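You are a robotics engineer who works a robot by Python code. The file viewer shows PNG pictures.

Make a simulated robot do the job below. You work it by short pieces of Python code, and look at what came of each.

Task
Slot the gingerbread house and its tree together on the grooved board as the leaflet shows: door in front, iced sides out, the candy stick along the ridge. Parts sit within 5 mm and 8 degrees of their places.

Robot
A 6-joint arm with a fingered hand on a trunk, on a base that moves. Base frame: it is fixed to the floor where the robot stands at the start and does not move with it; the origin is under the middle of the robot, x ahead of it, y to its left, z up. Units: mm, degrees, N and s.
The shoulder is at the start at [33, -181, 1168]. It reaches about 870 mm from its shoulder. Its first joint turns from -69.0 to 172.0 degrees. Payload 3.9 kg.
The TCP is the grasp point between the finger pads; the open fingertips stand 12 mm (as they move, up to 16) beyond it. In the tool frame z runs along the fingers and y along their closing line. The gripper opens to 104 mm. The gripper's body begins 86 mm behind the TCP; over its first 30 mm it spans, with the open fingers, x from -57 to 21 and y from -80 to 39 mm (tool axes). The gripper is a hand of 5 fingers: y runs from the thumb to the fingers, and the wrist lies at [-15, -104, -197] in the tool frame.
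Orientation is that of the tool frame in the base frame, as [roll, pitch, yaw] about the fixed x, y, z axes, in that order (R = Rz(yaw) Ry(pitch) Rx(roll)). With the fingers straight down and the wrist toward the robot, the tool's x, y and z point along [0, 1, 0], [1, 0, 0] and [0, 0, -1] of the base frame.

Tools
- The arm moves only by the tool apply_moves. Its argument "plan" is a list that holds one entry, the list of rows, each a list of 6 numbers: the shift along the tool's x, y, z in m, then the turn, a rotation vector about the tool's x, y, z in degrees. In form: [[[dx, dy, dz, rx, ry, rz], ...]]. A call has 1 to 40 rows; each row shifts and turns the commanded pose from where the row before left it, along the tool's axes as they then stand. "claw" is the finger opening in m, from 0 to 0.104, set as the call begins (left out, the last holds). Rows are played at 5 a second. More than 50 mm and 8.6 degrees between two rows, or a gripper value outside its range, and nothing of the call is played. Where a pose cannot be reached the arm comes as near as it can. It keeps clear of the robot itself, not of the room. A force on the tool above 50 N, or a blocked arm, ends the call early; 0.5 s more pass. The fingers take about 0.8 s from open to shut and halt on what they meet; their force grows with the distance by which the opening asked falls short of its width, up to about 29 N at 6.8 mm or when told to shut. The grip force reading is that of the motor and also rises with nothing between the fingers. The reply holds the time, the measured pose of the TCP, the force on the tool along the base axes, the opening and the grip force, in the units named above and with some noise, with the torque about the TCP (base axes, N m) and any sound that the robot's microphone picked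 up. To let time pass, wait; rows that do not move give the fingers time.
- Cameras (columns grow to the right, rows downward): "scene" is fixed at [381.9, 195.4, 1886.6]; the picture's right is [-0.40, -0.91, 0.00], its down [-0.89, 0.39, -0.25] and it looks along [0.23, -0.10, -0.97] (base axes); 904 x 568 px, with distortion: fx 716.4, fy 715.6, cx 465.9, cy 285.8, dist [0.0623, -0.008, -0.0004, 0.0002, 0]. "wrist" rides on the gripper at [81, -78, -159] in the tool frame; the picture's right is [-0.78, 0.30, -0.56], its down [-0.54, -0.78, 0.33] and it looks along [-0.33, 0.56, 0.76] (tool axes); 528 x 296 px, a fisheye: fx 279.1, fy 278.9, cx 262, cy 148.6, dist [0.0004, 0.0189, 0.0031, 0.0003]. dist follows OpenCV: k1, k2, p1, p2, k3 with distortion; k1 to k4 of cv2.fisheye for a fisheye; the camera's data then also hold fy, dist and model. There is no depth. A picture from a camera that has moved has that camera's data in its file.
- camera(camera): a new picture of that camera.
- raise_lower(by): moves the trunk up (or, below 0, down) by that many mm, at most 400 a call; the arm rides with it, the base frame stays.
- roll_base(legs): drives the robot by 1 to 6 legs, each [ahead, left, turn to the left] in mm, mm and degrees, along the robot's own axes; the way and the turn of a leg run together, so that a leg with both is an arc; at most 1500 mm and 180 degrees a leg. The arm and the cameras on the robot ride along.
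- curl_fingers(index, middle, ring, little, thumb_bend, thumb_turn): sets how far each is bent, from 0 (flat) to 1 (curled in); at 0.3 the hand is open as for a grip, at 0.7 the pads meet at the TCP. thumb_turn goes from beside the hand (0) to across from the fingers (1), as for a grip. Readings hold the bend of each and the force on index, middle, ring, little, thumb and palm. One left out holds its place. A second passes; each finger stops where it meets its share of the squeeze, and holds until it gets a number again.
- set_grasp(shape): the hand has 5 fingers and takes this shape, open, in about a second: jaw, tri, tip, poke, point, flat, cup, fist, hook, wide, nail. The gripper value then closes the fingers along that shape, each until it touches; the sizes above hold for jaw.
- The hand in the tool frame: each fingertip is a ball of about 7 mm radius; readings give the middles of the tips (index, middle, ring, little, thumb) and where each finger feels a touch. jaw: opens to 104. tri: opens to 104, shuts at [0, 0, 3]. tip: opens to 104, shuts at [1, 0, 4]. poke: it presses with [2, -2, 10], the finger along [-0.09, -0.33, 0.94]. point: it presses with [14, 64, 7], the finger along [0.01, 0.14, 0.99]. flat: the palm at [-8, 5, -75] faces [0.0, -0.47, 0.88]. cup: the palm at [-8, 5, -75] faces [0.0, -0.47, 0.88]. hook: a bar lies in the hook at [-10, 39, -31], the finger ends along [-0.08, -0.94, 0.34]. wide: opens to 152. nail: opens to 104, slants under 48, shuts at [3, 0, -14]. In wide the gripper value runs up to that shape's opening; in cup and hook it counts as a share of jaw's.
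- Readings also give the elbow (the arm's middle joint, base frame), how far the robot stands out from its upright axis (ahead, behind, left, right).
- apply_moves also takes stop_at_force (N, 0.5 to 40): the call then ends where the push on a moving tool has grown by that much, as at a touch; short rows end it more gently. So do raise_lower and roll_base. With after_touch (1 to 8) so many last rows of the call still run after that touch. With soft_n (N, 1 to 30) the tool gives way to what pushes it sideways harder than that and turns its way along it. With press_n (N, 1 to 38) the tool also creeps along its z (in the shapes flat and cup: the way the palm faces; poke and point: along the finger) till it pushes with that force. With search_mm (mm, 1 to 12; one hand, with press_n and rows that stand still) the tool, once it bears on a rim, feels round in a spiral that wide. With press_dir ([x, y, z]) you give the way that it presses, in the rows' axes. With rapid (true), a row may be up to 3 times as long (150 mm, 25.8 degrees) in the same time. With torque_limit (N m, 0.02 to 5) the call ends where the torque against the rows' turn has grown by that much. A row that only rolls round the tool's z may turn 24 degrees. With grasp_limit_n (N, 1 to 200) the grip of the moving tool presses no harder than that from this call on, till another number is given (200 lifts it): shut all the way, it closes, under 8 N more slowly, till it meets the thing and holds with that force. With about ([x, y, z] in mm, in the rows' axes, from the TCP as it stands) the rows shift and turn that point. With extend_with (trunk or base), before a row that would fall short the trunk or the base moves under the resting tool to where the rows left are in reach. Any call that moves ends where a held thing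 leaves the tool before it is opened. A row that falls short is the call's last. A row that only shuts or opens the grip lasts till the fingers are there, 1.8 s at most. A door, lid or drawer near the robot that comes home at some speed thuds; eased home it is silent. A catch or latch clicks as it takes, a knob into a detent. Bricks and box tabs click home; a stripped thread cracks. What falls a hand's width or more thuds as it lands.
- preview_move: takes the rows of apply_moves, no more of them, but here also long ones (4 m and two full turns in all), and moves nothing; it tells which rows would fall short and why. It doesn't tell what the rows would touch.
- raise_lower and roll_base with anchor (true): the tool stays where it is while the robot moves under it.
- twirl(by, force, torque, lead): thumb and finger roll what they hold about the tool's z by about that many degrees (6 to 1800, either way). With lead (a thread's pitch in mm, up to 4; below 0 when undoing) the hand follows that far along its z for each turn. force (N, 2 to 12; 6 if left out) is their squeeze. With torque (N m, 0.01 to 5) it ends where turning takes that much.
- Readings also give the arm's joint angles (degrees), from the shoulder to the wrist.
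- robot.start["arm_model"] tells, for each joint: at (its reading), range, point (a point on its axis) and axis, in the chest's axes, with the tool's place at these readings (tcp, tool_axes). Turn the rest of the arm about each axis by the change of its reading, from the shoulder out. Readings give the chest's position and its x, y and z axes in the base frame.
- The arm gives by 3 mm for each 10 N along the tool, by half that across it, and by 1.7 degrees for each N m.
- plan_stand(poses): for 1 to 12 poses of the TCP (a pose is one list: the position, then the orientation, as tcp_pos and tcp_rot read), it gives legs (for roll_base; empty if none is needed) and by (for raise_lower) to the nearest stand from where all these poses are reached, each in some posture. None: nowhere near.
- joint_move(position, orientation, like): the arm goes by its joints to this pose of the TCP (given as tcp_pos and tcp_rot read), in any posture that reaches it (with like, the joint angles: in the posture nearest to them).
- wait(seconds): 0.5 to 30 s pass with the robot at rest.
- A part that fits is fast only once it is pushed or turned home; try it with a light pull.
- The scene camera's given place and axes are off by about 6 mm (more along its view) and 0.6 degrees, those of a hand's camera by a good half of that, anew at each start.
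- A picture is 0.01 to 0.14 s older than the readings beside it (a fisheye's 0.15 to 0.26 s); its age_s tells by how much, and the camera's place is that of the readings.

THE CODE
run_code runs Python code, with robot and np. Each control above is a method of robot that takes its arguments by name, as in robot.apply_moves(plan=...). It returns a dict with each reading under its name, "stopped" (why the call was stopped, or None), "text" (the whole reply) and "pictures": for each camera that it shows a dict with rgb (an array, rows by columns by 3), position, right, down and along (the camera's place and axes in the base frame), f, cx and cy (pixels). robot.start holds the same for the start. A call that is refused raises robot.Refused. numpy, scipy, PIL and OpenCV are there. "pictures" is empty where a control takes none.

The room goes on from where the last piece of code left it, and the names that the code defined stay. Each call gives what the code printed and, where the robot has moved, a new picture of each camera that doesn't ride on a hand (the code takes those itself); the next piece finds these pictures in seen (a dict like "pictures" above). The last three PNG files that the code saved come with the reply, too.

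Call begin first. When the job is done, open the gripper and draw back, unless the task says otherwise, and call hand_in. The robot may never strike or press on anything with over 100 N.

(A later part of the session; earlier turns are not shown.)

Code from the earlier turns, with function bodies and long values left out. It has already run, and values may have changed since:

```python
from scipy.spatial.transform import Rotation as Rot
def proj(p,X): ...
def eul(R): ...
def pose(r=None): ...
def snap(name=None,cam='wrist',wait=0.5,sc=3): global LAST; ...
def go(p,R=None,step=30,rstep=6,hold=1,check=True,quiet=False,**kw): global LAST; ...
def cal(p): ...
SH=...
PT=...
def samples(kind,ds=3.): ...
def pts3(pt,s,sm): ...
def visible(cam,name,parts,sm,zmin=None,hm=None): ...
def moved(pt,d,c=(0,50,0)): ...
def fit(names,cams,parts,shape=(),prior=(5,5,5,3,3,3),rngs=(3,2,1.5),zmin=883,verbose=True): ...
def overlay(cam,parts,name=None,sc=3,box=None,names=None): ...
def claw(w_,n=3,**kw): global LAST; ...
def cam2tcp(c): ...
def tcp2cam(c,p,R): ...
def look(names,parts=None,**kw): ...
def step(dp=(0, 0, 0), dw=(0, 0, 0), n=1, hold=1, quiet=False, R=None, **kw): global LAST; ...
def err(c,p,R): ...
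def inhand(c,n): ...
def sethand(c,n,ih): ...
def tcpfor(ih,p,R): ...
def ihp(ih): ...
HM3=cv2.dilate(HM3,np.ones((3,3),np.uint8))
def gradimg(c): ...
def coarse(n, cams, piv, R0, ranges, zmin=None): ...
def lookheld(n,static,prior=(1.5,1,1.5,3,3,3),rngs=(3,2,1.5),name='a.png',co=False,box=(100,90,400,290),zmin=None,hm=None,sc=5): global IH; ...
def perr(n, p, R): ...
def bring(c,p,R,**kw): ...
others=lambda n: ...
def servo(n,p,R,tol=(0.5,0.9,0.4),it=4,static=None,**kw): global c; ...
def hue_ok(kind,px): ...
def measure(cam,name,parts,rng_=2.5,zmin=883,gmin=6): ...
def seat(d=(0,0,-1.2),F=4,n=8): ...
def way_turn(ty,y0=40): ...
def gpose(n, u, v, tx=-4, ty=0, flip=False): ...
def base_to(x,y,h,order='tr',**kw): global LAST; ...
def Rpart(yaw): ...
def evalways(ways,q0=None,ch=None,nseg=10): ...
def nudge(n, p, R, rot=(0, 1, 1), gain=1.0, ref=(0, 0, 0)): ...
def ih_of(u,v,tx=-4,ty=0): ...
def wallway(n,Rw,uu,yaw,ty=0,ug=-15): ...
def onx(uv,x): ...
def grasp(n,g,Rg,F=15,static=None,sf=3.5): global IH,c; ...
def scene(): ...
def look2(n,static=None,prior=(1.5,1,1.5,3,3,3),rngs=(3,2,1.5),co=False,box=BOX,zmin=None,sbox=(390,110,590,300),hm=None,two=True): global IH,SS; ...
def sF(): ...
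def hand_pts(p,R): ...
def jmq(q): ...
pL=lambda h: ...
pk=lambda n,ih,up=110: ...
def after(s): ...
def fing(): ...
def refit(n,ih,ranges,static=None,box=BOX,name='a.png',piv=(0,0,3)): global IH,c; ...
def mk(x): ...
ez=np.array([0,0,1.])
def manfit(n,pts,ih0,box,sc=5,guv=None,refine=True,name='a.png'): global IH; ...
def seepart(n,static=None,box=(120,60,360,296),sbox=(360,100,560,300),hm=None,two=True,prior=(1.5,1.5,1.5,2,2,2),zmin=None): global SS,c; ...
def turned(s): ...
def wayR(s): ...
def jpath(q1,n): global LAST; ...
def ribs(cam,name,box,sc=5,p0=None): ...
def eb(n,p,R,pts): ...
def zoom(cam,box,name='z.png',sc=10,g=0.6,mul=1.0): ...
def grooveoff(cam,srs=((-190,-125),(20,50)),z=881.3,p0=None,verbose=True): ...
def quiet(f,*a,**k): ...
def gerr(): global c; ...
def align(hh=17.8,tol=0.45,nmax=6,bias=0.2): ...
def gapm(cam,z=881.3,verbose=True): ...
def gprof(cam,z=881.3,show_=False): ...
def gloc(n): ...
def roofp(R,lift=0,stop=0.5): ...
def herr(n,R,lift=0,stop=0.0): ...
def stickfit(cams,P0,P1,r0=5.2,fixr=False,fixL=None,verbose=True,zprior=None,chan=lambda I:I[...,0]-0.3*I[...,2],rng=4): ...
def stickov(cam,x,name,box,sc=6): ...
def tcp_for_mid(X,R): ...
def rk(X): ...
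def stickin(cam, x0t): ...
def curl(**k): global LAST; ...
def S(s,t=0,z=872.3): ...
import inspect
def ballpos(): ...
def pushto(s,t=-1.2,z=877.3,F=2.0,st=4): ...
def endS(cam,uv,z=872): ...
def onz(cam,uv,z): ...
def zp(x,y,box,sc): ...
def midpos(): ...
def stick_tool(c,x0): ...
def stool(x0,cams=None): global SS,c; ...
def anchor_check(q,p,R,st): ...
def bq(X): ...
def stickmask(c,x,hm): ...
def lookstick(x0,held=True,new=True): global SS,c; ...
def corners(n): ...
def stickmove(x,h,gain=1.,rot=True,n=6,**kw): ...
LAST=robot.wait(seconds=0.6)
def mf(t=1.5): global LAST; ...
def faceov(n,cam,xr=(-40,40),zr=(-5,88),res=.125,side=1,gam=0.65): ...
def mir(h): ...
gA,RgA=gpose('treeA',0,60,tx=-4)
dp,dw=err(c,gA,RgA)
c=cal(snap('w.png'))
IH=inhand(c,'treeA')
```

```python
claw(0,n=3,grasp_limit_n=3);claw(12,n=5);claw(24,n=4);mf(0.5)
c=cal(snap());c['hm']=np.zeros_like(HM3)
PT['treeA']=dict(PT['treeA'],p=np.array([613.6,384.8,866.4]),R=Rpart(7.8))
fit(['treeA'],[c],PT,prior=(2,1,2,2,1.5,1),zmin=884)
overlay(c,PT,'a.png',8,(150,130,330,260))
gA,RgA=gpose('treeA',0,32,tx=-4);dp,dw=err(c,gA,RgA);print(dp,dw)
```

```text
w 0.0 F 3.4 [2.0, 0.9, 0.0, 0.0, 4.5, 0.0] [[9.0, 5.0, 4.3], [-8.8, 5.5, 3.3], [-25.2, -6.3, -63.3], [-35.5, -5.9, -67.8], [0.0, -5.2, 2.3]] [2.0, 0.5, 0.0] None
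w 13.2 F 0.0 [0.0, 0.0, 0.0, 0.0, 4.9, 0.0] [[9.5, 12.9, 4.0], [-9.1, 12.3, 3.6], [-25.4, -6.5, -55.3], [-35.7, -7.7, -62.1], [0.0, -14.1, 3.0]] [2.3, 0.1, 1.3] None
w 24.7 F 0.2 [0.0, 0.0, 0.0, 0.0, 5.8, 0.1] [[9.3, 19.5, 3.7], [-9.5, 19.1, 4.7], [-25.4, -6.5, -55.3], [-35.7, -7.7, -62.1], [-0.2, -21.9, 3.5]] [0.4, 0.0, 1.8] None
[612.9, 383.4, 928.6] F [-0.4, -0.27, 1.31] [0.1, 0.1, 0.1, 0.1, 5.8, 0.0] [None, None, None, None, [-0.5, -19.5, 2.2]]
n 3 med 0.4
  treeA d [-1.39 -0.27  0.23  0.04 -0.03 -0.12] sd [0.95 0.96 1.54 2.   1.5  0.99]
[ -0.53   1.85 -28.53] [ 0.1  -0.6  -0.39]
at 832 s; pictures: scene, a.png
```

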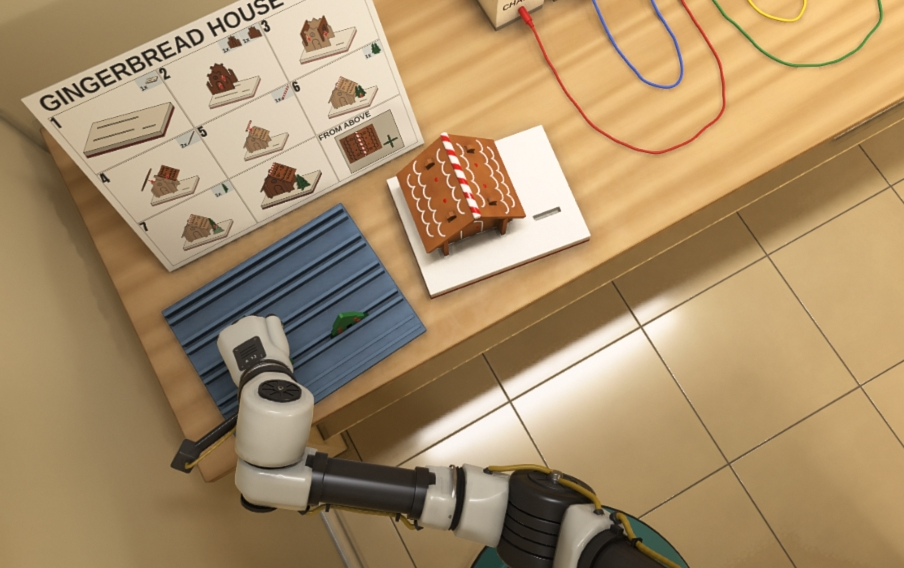

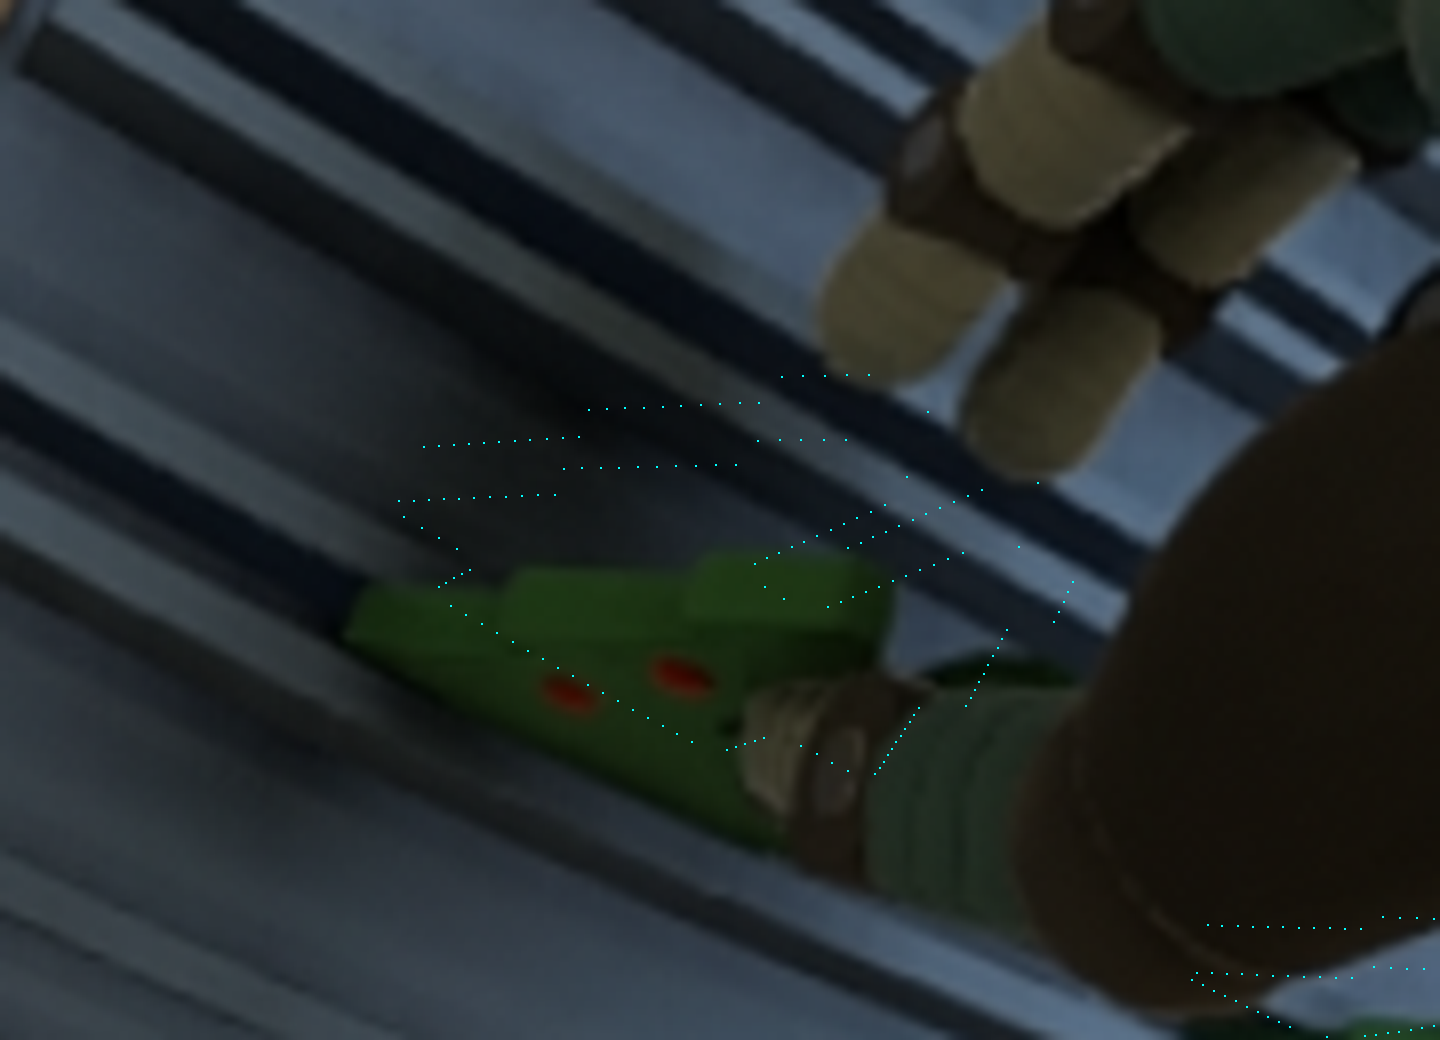

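```python
p_,R_=pose();back=-R_[:,1].copy();back[2]=0;back/=np.linalg.norm(back)
for i in range(6):
    step(np.array([0,0,-2.])+0.4*back,n=2,hold=1,quiet=True);f=mf(0.6)
    if LAST['finger forces'][4]<0.4 or abs(f[2])>14: break
c=cal(snap('w.png'));fing()
```

```text
[613.8, 385.1, 928.3] F [0.1, -0.64, 2.56] [0.0, 0.0, 0.0, 0.0, 5.9, 0.0] [None, None, None, None, [-0.1, -18.7, 2.3]]
[612.8, 385.5, 925.4] F [-0.03, 0.06, -0.06] [0.1, 0.1, 0.0, 0.1, 0.5, 0.0] [None, None, None, None, [0.2, -18.9, 1.1]]
[611.3, 384.4, 921.1] F [0.54, -0.12, -0.11] [0.1, 0.0, 0.0, 0.0, 0.6, 0.0] [None, None, None, None, [0.0, -18.1, 0.0]]
[611.5, 385.5, 919.3] F [0.29, -0.19, 0.83] [0.1, 0.1, 0.0, 0.0, 1.9, 0.0] [None, None, None, None, [0.4, -18.7, 5.5]]
[610.7, 383.9, 919.4] F [-0.12, -0.11, 3.0] [0.0, 0.0, 0.0, 0.0, 4.1, 0.0] [None, None, None, None, [0.3, -17.0, 6.1]]
[610.1, 385.2, 916.6] F [-0.34, -0.16, 0.28] [0.1, 0.0, 0.0, 0.0, 0.3, 0.0] None
[[9.3, 19.5, 3.7], [-9.5, 19.1, 4.7], [-25.4, -6.5, -55.3], [-35.7, -7.7, -62.1], [-0.7, -20.4, 1.9]] [0.0, 0.1, 0.0, 0.0, 0.5, 0.0] [None, None, None, None, [-0.8, -13.4, 4.7]] 0.0
at 842 s; pictures: scene, w.png
```

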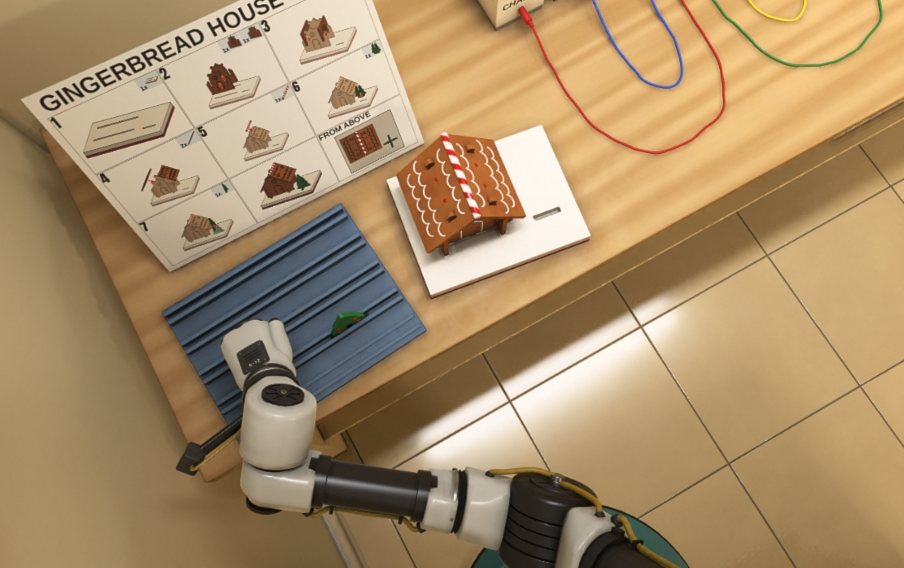

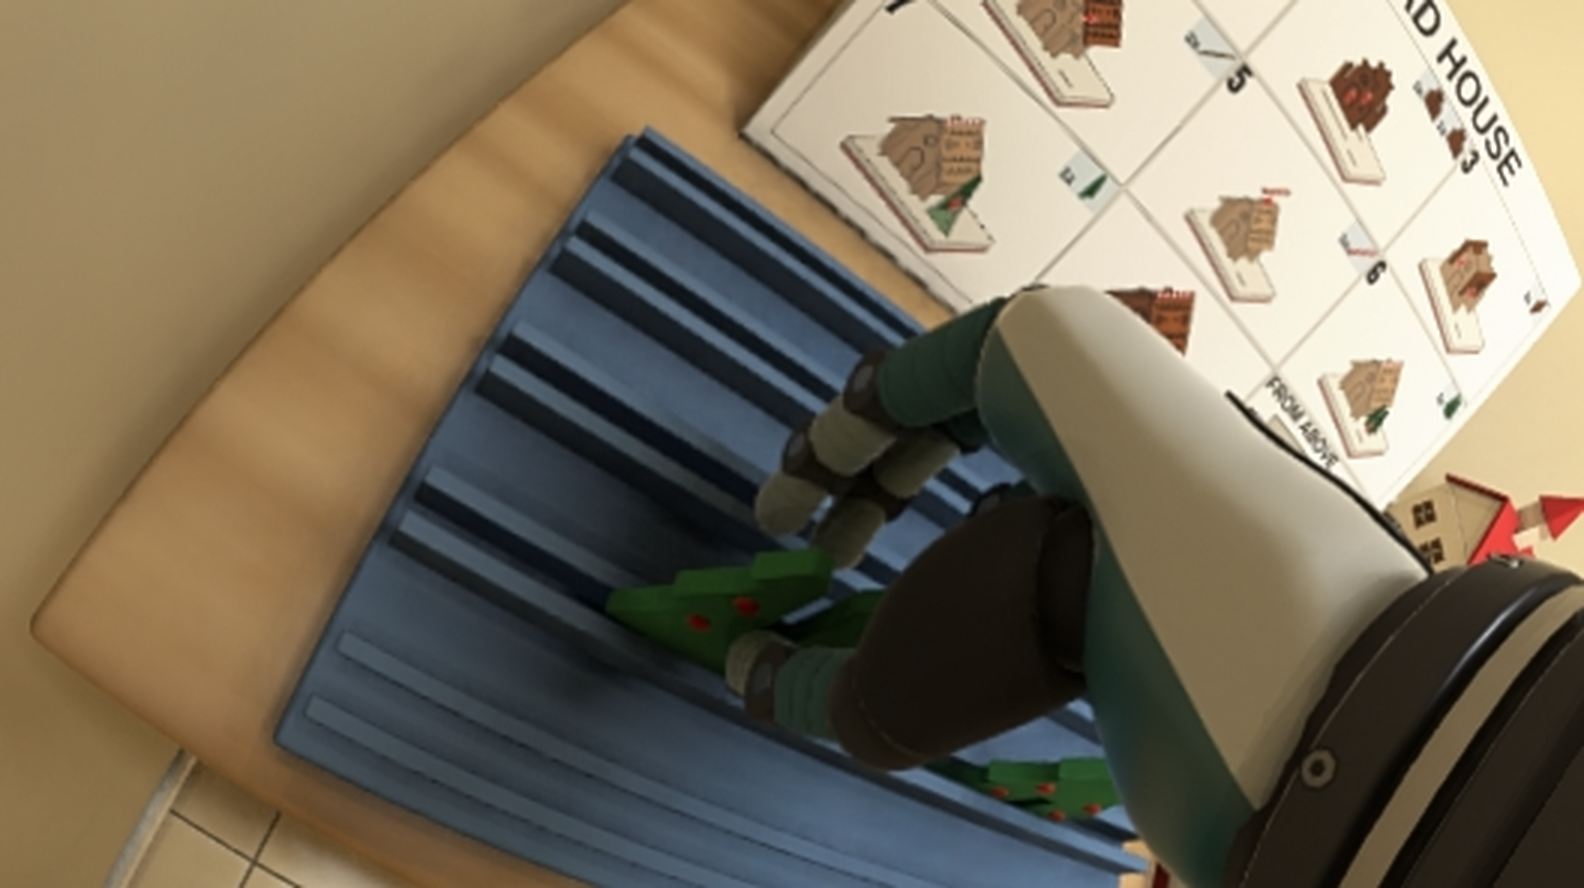

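```python
step(8*back,n=4,quiet=True);mf(0.6)
c=cal(snap('w.png'));SS=scene()
def handmask(c):
    # the hand as it stands now: grey/teal/dark parts near the old mask
    return HM3
c['hm']=np.zeros_like(HM3)
# new rack pose from its corners in the scene picture
zoom(SS,(150,190,440,440),'z.png',sc=5)
PT['treeA']=dict(PT['treeA'],p=np.array([599.5,382.5,866.4]),R=Rpart(11.5))
PT['treeB']=dict(PT['treeB'],p=np.array([624,263,866.4]),R=Rpart(11.5))
overlay(c,PT,'a.png',7,(180,150,400,290))
```

```text
[603.4, 383.2, 915.0] F [-0.22, 0.1, 0.05] [0.1, 0.0, 0.0, 0.0, 0.0, 0.0] None
at 845 s; pictures: scene, w.png, z.png, a.png
```

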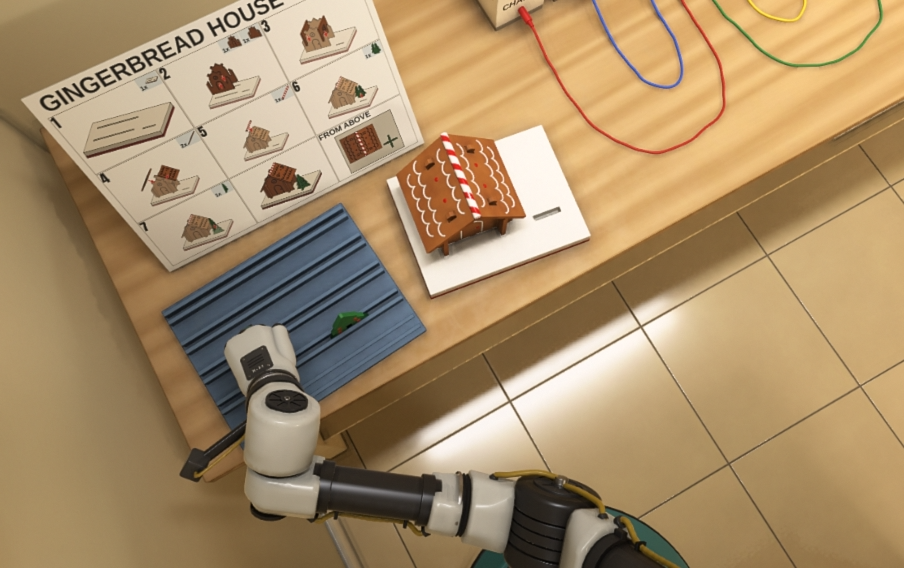

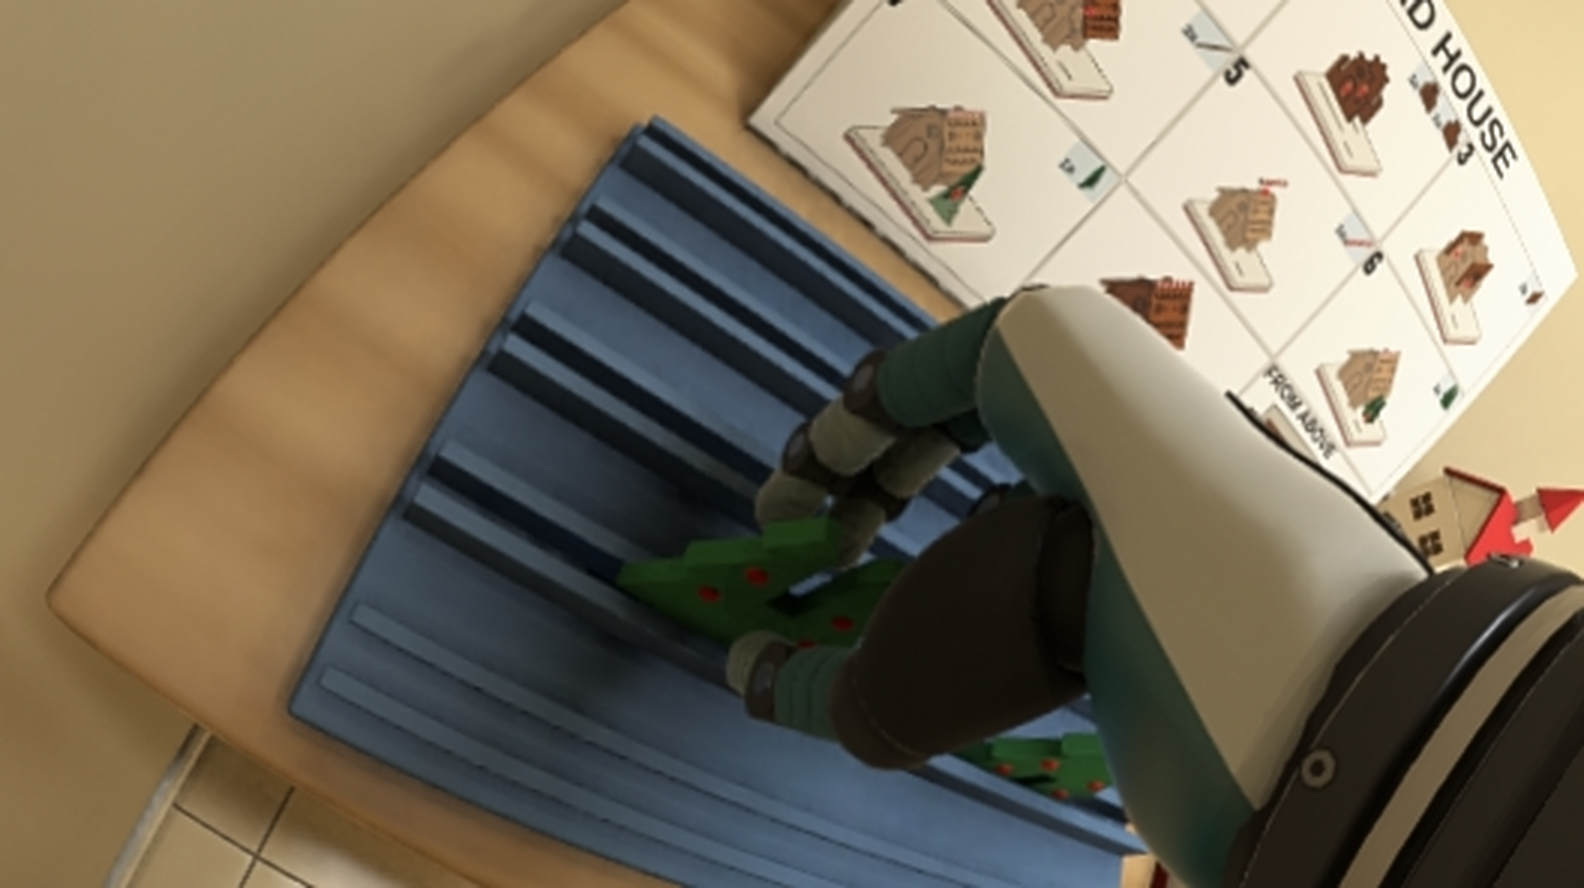

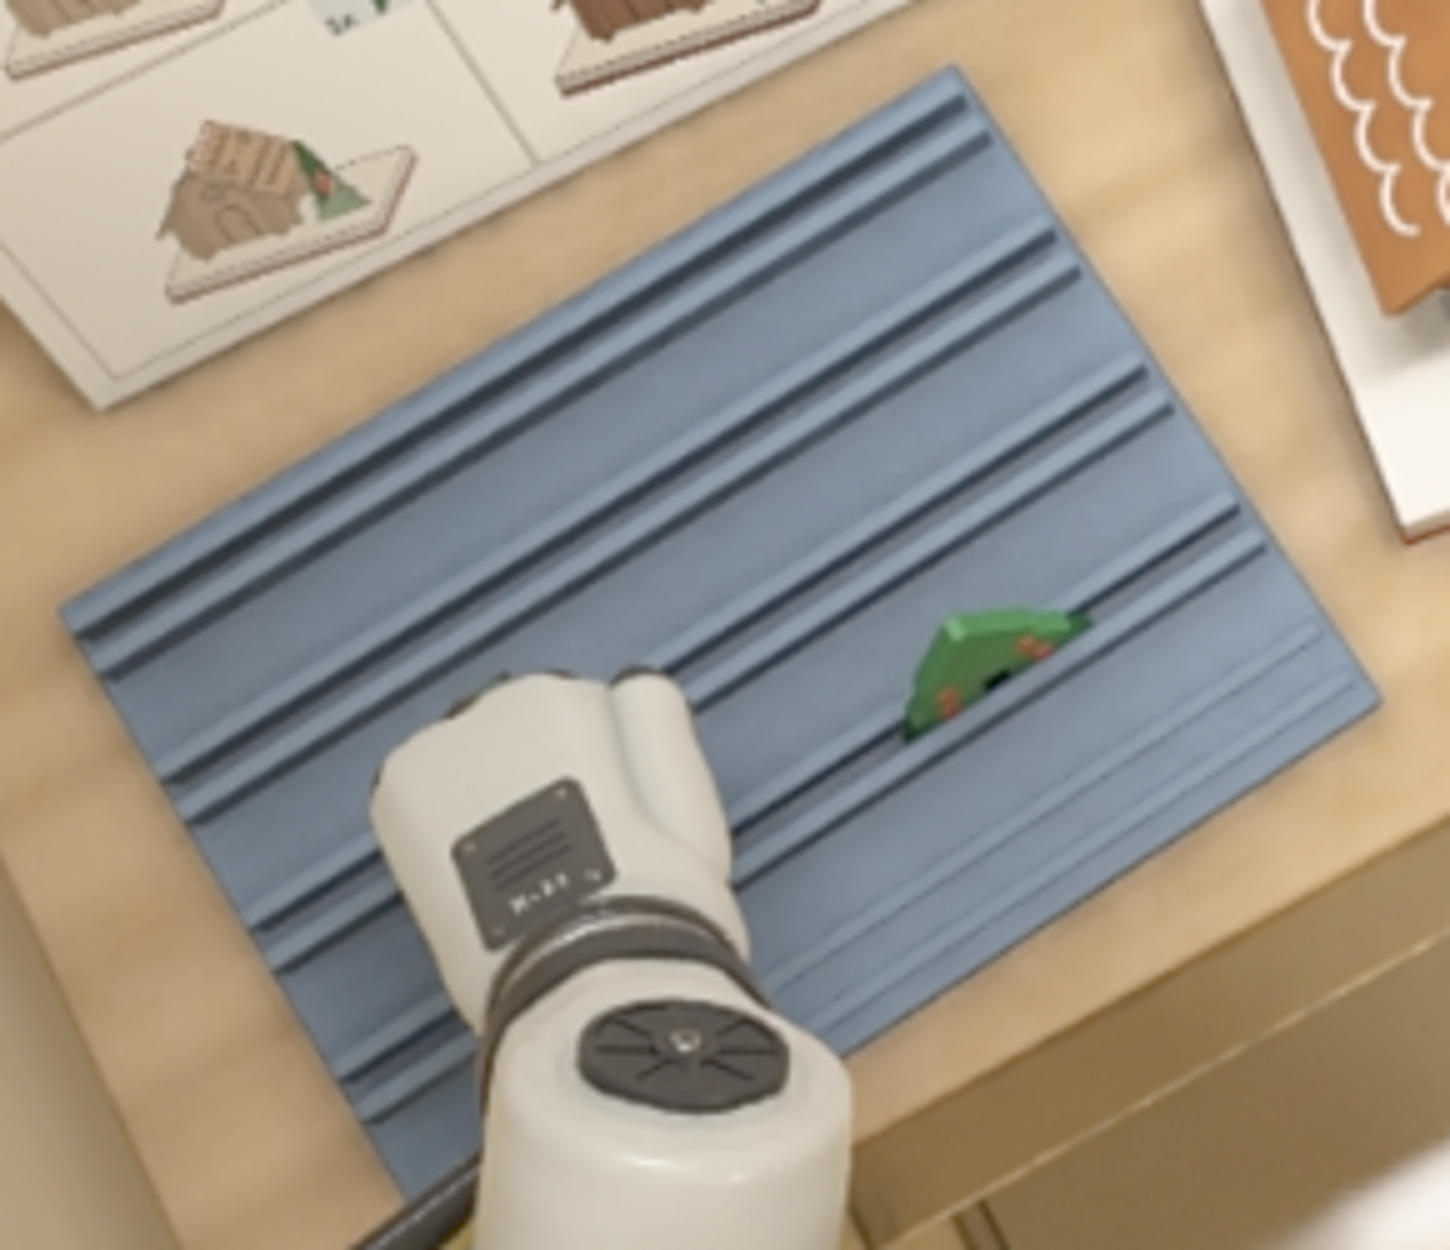

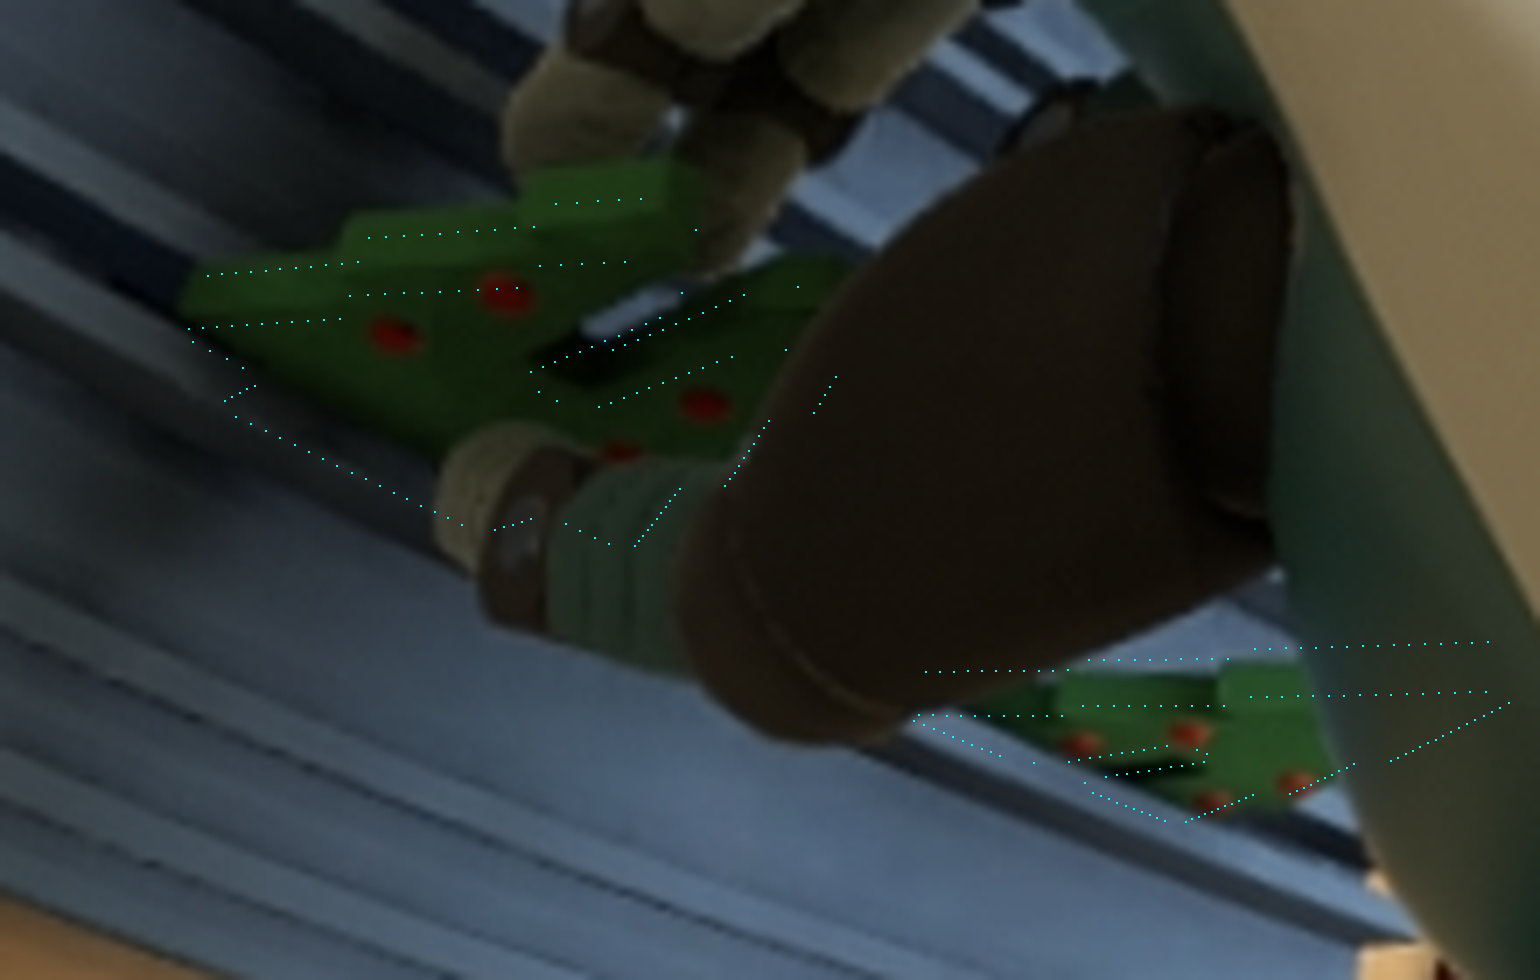

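```python
bx=(150,190,440,440)
new=np.array([onz(SS,zp(a,b,bx,5),867) for a,b in ((58,612),(954,66),(1381,705))])
old=np.array([onz(SS,uv,867) for uv in ((160.3,298),(342.3,198),(422.2,326.4))])
print((new-old).round(1), [np.degrees(np.arctan2(*(m[0]-m[1])[[1,0]]))-90 for m in (old,new)])
from scipy import ndimage as ndi
BAU={'treeA':np.array([[-12.7,51.7],[12.7,51.7],[-15.3,34.2],[15.3,34.2]]),'treeB':np.array([[-12.7,37.7],[12.7,37.7],[-15.3,20.2],[15.3,20.2]])}
def reds(cam,thr=0.12):
    I=cam['rgb'].astype(float);r=(I[...,0]-I[...,1]*1.25)/(I.sum(2)+20);g=(I[...,1]-np.maximum(I[...,0],I[...,2]))/(I.sum(2)+20)
    lab,k=ndi.label(r>thr);out=[]
    for i in range(1,k+1):
        m=lab==i
        if m.sum()>200 or m.sum()<3: continue
        ring=ndi.binary_dilation(m,iterations=4)&~ndi.binary_dilation(m,iterations=2)
        fg=(g[ring]>0.03).mean()
        if fg<0.45: continue
        m2=ndi.binary_dilation(m,iterations=1);w=np.clip(r+0.1,0,0.35)*m2;yy,xx=np.nonzero(m2)
        out.append((np.average(xx,weights=w[m2]),np.average(yy,weights=w[m2]),m.sum(),fg))
    return np.array(out)
def bau3(n,pt=None):
    pt=pt or PT[n];return pt['p']+np.c_[BAU[n],np.full(4,SH[n]['t']/2+0.7)]@pt['R'].T
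print(reds(c));print(proj(c,bau3('treeA')))
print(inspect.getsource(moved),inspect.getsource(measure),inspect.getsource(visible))
```

```text
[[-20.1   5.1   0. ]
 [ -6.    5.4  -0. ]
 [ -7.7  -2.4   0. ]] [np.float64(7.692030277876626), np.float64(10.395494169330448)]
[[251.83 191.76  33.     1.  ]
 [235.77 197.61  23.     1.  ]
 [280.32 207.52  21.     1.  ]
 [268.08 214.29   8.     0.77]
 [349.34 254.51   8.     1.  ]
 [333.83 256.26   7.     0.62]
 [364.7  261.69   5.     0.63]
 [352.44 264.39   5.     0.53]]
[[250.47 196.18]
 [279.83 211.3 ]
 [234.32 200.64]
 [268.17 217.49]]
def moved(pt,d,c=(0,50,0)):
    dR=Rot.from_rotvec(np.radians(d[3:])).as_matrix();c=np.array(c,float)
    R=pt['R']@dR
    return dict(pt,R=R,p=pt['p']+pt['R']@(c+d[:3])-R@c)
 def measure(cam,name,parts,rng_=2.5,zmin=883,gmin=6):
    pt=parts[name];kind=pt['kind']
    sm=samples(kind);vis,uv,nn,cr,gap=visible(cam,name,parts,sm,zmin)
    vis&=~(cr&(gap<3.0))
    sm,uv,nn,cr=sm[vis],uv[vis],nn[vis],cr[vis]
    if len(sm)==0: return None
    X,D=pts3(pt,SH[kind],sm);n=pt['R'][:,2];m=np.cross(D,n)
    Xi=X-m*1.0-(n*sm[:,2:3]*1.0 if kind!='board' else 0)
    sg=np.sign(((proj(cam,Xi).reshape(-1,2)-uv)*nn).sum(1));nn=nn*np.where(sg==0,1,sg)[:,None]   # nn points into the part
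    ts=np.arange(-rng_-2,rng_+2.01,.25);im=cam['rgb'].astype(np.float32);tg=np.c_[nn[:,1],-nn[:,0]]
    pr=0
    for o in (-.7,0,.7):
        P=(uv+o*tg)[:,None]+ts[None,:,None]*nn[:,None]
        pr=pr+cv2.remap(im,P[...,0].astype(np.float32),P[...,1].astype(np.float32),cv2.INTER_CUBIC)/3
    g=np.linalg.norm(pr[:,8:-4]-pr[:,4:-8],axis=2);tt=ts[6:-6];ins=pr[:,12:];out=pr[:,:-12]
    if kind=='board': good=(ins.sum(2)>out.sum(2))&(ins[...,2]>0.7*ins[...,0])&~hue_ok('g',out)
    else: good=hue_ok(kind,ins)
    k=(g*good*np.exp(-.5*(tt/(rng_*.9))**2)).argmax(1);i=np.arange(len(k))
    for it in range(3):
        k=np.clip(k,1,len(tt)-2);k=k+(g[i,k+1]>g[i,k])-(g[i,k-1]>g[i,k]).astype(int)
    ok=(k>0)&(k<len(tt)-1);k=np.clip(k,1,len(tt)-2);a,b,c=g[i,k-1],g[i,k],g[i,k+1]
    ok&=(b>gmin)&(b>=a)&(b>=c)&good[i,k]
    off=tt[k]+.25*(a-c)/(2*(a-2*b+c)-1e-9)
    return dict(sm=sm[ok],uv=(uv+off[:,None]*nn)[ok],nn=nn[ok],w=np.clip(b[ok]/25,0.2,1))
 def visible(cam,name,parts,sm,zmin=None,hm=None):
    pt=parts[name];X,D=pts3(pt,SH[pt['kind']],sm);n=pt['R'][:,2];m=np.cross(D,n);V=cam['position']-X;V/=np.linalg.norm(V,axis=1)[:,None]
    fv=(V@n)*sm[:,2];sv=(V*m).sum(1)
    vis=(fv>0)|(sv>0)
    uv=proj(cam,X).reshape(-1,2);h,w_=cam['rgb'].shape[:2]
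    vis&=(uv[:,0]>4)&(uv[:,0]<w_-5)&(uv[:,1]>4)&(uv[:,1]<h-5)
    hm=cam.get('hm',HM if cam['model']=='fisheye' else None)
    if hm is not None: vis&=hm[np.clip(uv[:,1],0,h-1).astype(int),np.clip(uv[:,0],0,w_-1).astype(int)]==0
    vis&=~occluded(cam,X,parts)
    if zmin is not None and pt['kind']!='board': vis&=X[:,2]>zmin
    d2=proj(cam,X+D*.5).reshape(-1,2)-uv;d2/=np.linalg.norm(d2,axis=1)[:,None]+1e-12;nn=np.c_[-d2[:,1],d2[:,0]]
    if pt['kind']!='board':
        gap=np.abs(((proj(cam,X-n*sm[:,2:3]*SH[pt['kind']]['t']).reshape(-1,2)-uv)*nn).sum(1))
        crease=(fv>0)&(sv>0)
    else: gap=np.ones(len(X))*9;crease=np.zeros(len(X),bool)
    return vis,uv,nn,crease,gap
at 845 s; pictures: none, as the robot has not moved
```

```python
def tfit(n,cams,prior=(3,1,3,4,3,1.5),rngs=(3,2,1.3),zmin=884,shape=(),bw=4.,bth=7,verbose=True,cpiv=(0,35,0)):
    P0=dict(PT[n]);kind=P0['kind'];x=np.r_[np.zeros(6),[SH[kind][q] for q in shape]];xs0=x.copy();pr=np.r_[prior,[2.]*len(shape)]
    RB=[reds(c_) if c_['model']=='fisheye' else np.zeros((0,4)) for c_ in cams]
    def build(x):
        s=dict(SH[kind]);s.update(zip(shape,x[6:]));return moved(P0,x[:6],cpiv),s
    for j,rg in enumerate((None,)+tuple(rngs)):
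        B=[]
        for c_,rb in zip(cams,RB):
            if len(rb)==0 or (c_['position']-PT[n]['p'])@PT[n]['R'][:,2]<0: continue
            uv=proj(c_,bau3(n));D=np.linalg.norm(uv[:,None]-rb[None,:,:2],axis=2)
            for i in range(4):
                k=D[i].argmin()
                if D[i,k]<(bth if j<2 else 2.5) and rb[k,3]>0.85: B.append((c_,i,rb[k,:2]))
        M=[] if rg is None else [(c_,measure(c_,n,PT,rg,zmin,gmin=4)) for c_ in cams];M=[m for m in M if m[1] is not None and len(m[1]['w'])]
        if not M and not B: continue
        def res(x):
            pp,s=build(x);b3=bau3(n,pp)
            return np.concatenate([((proj(c_,pts3(pp,s,m['sm'])[0]).reshape(-1,2)-m['uv'])*m['nn']).sum(1) for c_,m in M]+[np.ravel(proj(c_,b3[i]))-u for c_,i,u in B])
        W=np.concatenate([m['w'] for c_,m in M]+[np.full(2*len(B),bw)]);sc_=(rg or 20)*.25
        for it in range(5):
            r=res(x);J=np.array([(res(x+.01*e)-r)/.01 for e in np.eye(len(x))]).T
            w_=W/(1+(r/sc_)**2)/0.6**2;H=J.T@(J*w_[:,None])+np.diag(1/pr**2);x=x-np.linalg.solve(H,J.T@(w_*r)+(x-xs0)/pr**2)
        PT[n],SH[kind]=build(x)
    sd=np.sqrt(np.diag(np.linalg.inv(H)))
    if verbose:
        print(n,'n',len(r),'baubles',len(B),r[len(r)-2*len(B):].round(1),'med %.2f'%np.median(np.abs(r)),'d',x[:6],'sd',sd[:6])
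        if shape: print({q:(round(float(v),1),round(float(e),1)) for q,v,e in zip(shape,x[6:],sd[6:])})
def tov(n,cam,name='a.png',sc=8,pad=14,gam=0.6,names=None):
    X=pts3(PT[n],SH[PT[n]['kind']],samples(PT[n]['kind'],3.))[0];uv=proj(cam,X);a=np.maximum(uv.min(0)-pad,0).astype(int);b=np.minimum(uv.max(0)+pad,cam['rgb'].shape[1::-1]).astype(int)
    c2=dict(cam,rgb=((cam['rgb']/255.)**gam*255).astype(np.uint8));return overlay(c2,PT,name,sc,(a[0],a[1],b[0],b[1]),names)
PT['treeA']=dict(PT['treeA'],R=Rpart(10.5))
tfit('treeA',[c]);print(PT['treeA']['p'],np.degrees(Rot.from_matrix(Rpart(10.5).T@PT['treeA']['R']).as_rotvec()))
tov('treeA',c)
gA,RgA=gpose('treeA',0,32,tx=-4);dp,dw=err(c,gA,RgA);print(dp,dw)
```

```text
treeA n 72 baubles 3 [-0.   0.   0.2  0.1 -0.5  0. ] med 0.29 d [ 0.22 -0.66 -2.37 -3.54 -0.18 -0.24] sd [0.51 0.8  0.5  0.71 0.53 0.61]
[599.72 382.46 865.81] [-3.54 -0.18 -0.24]
[ -2.2  -1.  -15.1] [-0.43  2.99  2.1 ]
at 845 s; pictures: a.png
```

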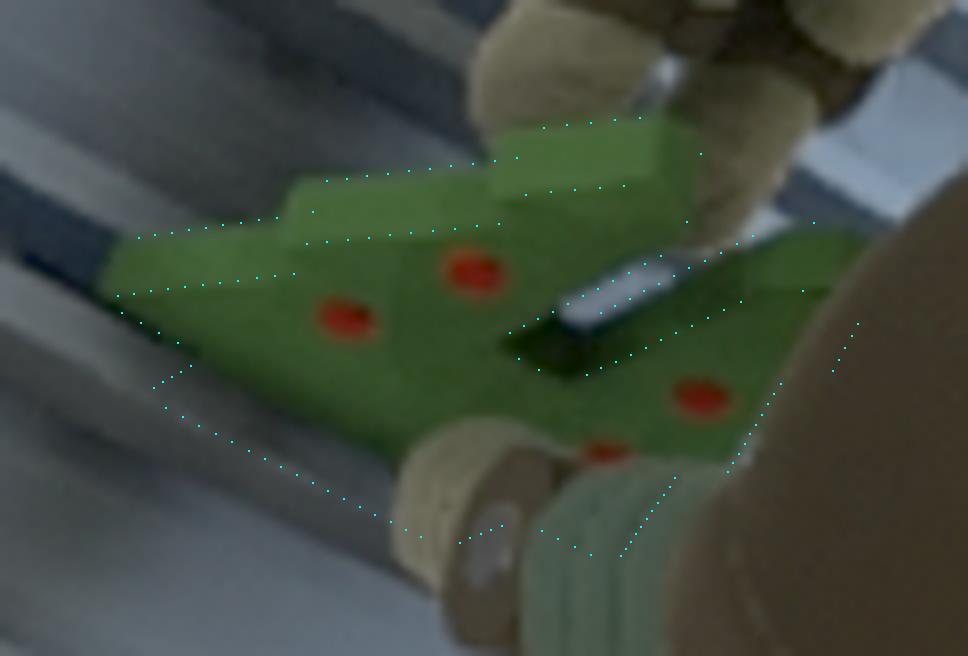

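```python
keep=dict(PT['treeA']);PT['treeA']=dict(keep,p=np.array([600.3,382.5,866.0]),R=Rpart(10.3))
gA,RgA=gpose('treeA',0,32,tx=-4);PT['treeA']=keep
dp,dw=err(c,gA,RgA);r=step(dp,dw,n=5,stop_at_force=2.5,hold=2);fing()
c=cal(snap());c['hm']=np.zeros_like(HM3);tfit('treeA',[c]);tov('treeA',c)
dp,dw=err(c,gA,RgA);print(dp,dw);IH=inhand(c,'treeA');ihp(IH);gloc('treeA')
```

```text
{'stopped': None, 'tcp_pos': [598.7, 380.6, 901.2], 'tcp_rot': [176.4, 0.2, 100.6], 'contact_force': [0.1, 0.0, 0.1], 'mean force': [-0.04, -0.01, 0.1], 'gripper_width': 22.7, 'grip_force': 0.1}
[[9.3, 19.5, 3.7], [-9.5, 19.1, 4.7], [-25.4, -6.5, -55.3], [-35.7, -7.7, -62.1], [-0.7, -20.4, 1.9]] [0.1, 0.1, 0.0, 0.0, 0.1, 0.0] None 0.1
treeA n 64 baubles 3 [ 0.3  0.2 -0.2 -0.1 -0.   0. ] med 0.36 d [ 1.12 -0.12 -0.63  0.18 -0.08  0.11] sd [0.51 0.8  0.6  0.62 0.57 0.53]
[ 0.83  0.83 -1.37] [ 0.3  -0.41 -0.28]
inhand [-0.32 -0.45 36.24] rot [6.9  0.34 0.34]
tips on part [[-9.9, 34.6, -15.8], [8.9, 33.7, -15.7], [0.3, 31.7, 23.9]]
at 847 s; pictures: scene, a.png
```

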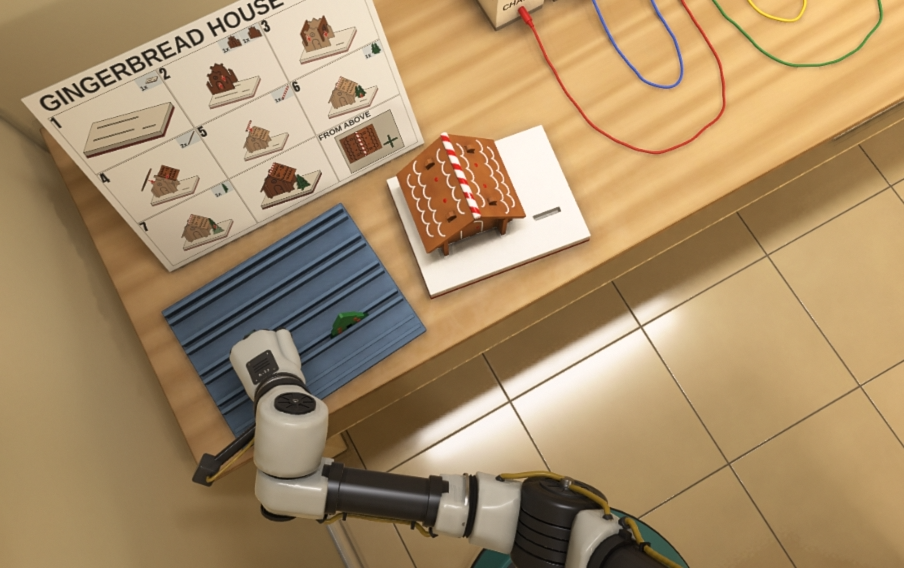

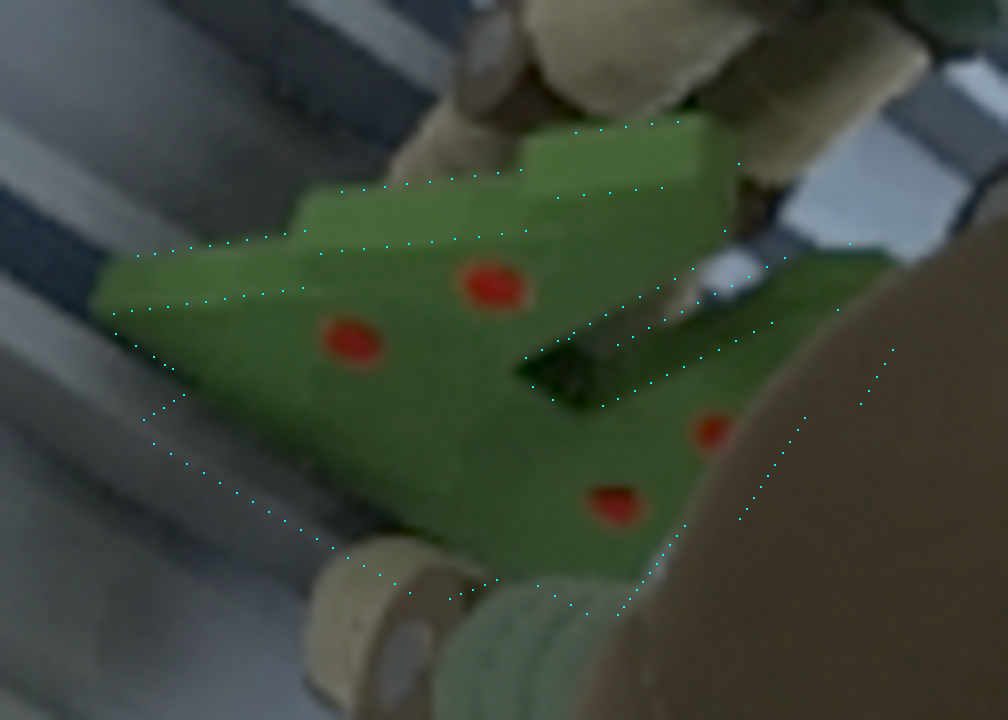

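```python
step(-2.0*back-1.2*ez,n=1,hold=2,quiet=True)
claw(12,n=3,grasp_limit_n=9);claw(0,n=6,grasp_limit_n=9);mf(1);fing()
c=cal(snap());c['hm']=np.zeros_like(HM3)
PT['treeA']=dict(PT['treeA'],p=np.array([600.3,382.0,866.0]),R=Rpart(10.3))
tfit('treeA',[c]);tov('treeA',c);IH=inhand(c,'treeA');ihp(IH);gloc('treeA')
```

```text
w 10.5 F 0.1 [0.1, 0.0, 0.1, 0.0, 0.0, 0.0] [[9.4, 12.3, 3.6], [-8.5, 14.4, 4.4], [-25.4, -6.5, -55.3], [-35.7, -7.7, -62.1], [-0.3, -14.2, 3.2]] [0.4, 0.7, 0.0] None
w 0.7 F 8.6 [4.4, 4.1, 0.1, 0.0, 9.4, 0.1] [[7.8, 8.1, 3.8], [-7.5, 7.9, 3.8], [-25.3, -6.2, -64.3], [-36.8, -5.6, -70.3], [-0.1, -8.4, 3.4]] [-0.3, 0.6, 0.2] None
[600.8, 383.0, 899.3] F [-0.89, 0.2, 0.09] [4.3, 4.1, 0.0, 0.0, 9.3, 0.0] [[8.6, 2.9, 3.9], [-7.6, 2.9, 3.0], None, None, [0.3, -3.9, 3.8]]
[[7.8, 8.1, 3.8], [-7.5, 7.9, 3.8], [-25.0, -4.4, -65.7], [-36.3, -4.8, -69.9], [-0.1, -8.4, 3.4]] [4.3, 4.1, 0.0, 0.0, 9.3, 0.0] [[8.6, 2.9, 3.9], [-7.6, 2.9, 3.0], None, None, [0.3, -3.9, 3.8]] 9.4
treeA n 51 baubles 2 [ 0.1  0.1 -0.1  0. ] med 0.21 d [ 0.42  0.12 -1.82 -3.32 -0.74  1.05] sd [0.48 0.9  0.54 0.79 0.83 0.77]
inhand [-1.01 -3.55 33.34] rot [ 6.82 -0.8   1.03]
tips on part [[-8.6, 30.8, -7.9], [6.7, 30.6, -8.0], [-0.4, 29.2, 8.4]]
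at 852 s; pictures: scene, a.png
```

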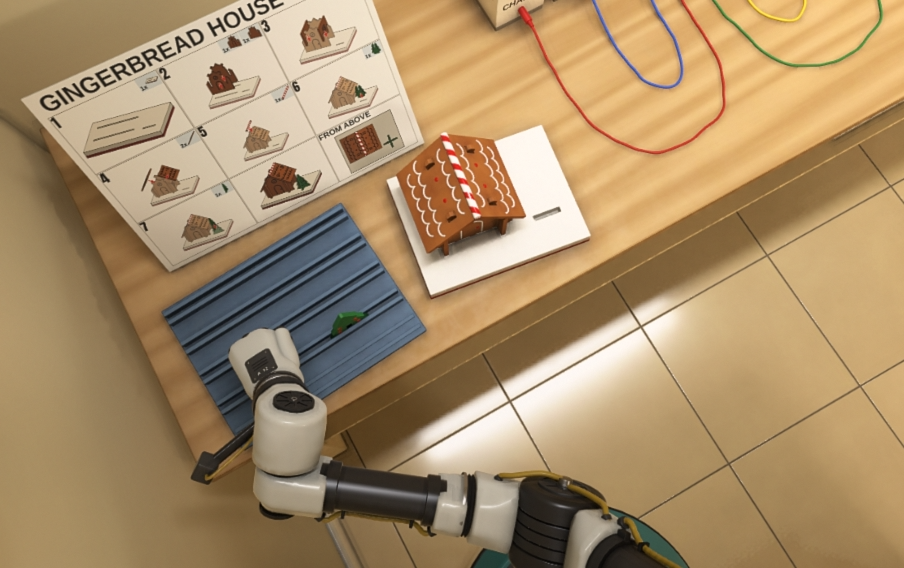

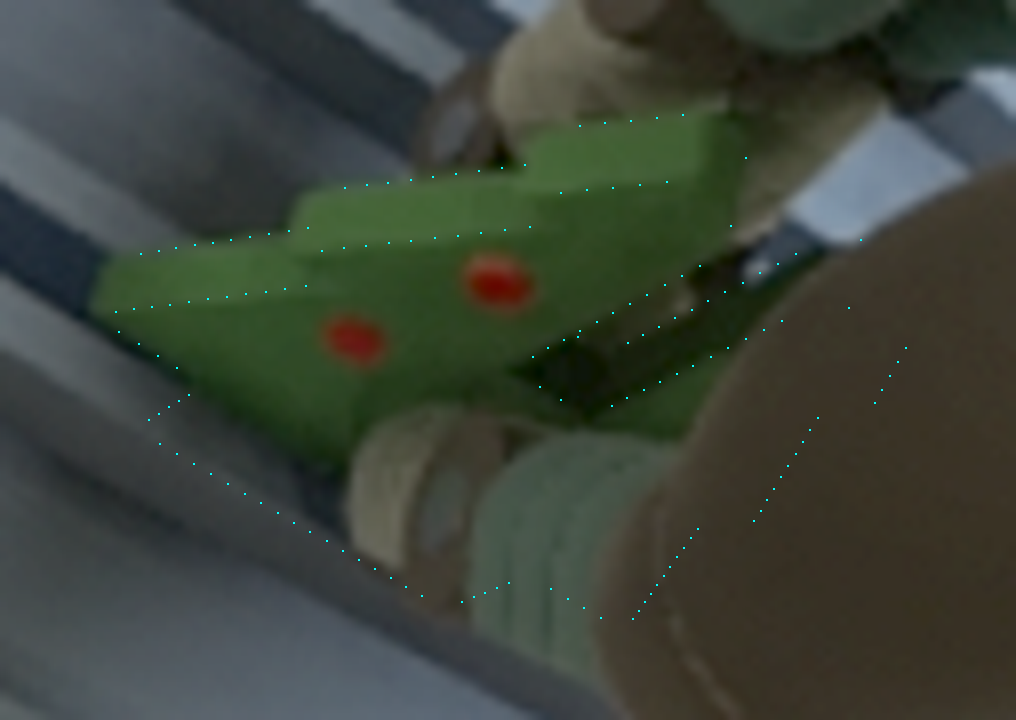

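```python
step(np.array([0.6,0,18.]),n=6,stop_at_force=4);fing()
step((0,0,60),n=6);fing()
c=cal(snap('w.png'));c['hm']=np.zeros_like(HM3);sethand(c,'treeA',IH)
tfit('treeA',[c],prior=(1.5,1,1,5,3,2),zmin=None,bth=9);tov('treeA',c);IH=inhand(c,'treeA');ihp(IH);gloc('treeA')
```

```text
{'stopped': None, 'tcp_pos': [600.3, 382.7, 919.8], 'tcp_rot': [176.4, 0.1, 100.6], 'contact_force': [1.1, 0.0, -0.5], 'mean force': None, 'gripper_width': 2.1, 'grip_force': 9.6}
[[8.9, 8.7, 4.2], [-7.5, 7.9, 3.8], [-25.2, -4.9, -66.1], [-36.8, -5.1, -70.7], [-0.5, -10.0, 2.8]] [4.7, 4.1, 0.1, 0.0, 8.8, 0.0] [[8.9, 3.0, 3.1], [-7.9, 3.1, 3.8], None, None, [-0.1, -4.7, 2.9]] 9.6
{'stopped': None, 'tcp_pos': [600.9, 381.0, 977.9], 'tcp_rot': [176.4, 0.2, 100.6], 'contact_force': [0.2, 0.0, -0.8], 'mean force': None, 'gripper_width': 0.4, 'grip_force': 8.7}
[[10.0, 8.2, 4.5], [-7.5, 7.9, 3.8], [-25.2, -4.9, -66.1], [-36.8, -5.1, -70.7], [1.7, -8.9, 3.3]] [4.6, 4.4, 0.0, 0.1, 9.0, 0.1] [[9.7, 2.3, 3.4], [-7.8, 2.7, 4.5], None, None, [0.4, -4.5, 3.9]] 8.7
treeA n 64 baubles 2 [ 0.   0.1 -0.   0. ] med 0.20 d [-0.23 -0.1   0.17  2.14 -1.12 -0.03] sd [0.38 0.76 0.49 0.31 0.76 0.59]
inhand [-0.81 -2.43 33.55] rot [ 4.68 -0.86  2.13]
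tips on part [[-10.7, 30.0, -7.8], [6.8, 30.4, -8.1], [-1.8, 29.6, 9.0]]
at 856 s; pictures: scene, w.png, a.png
```

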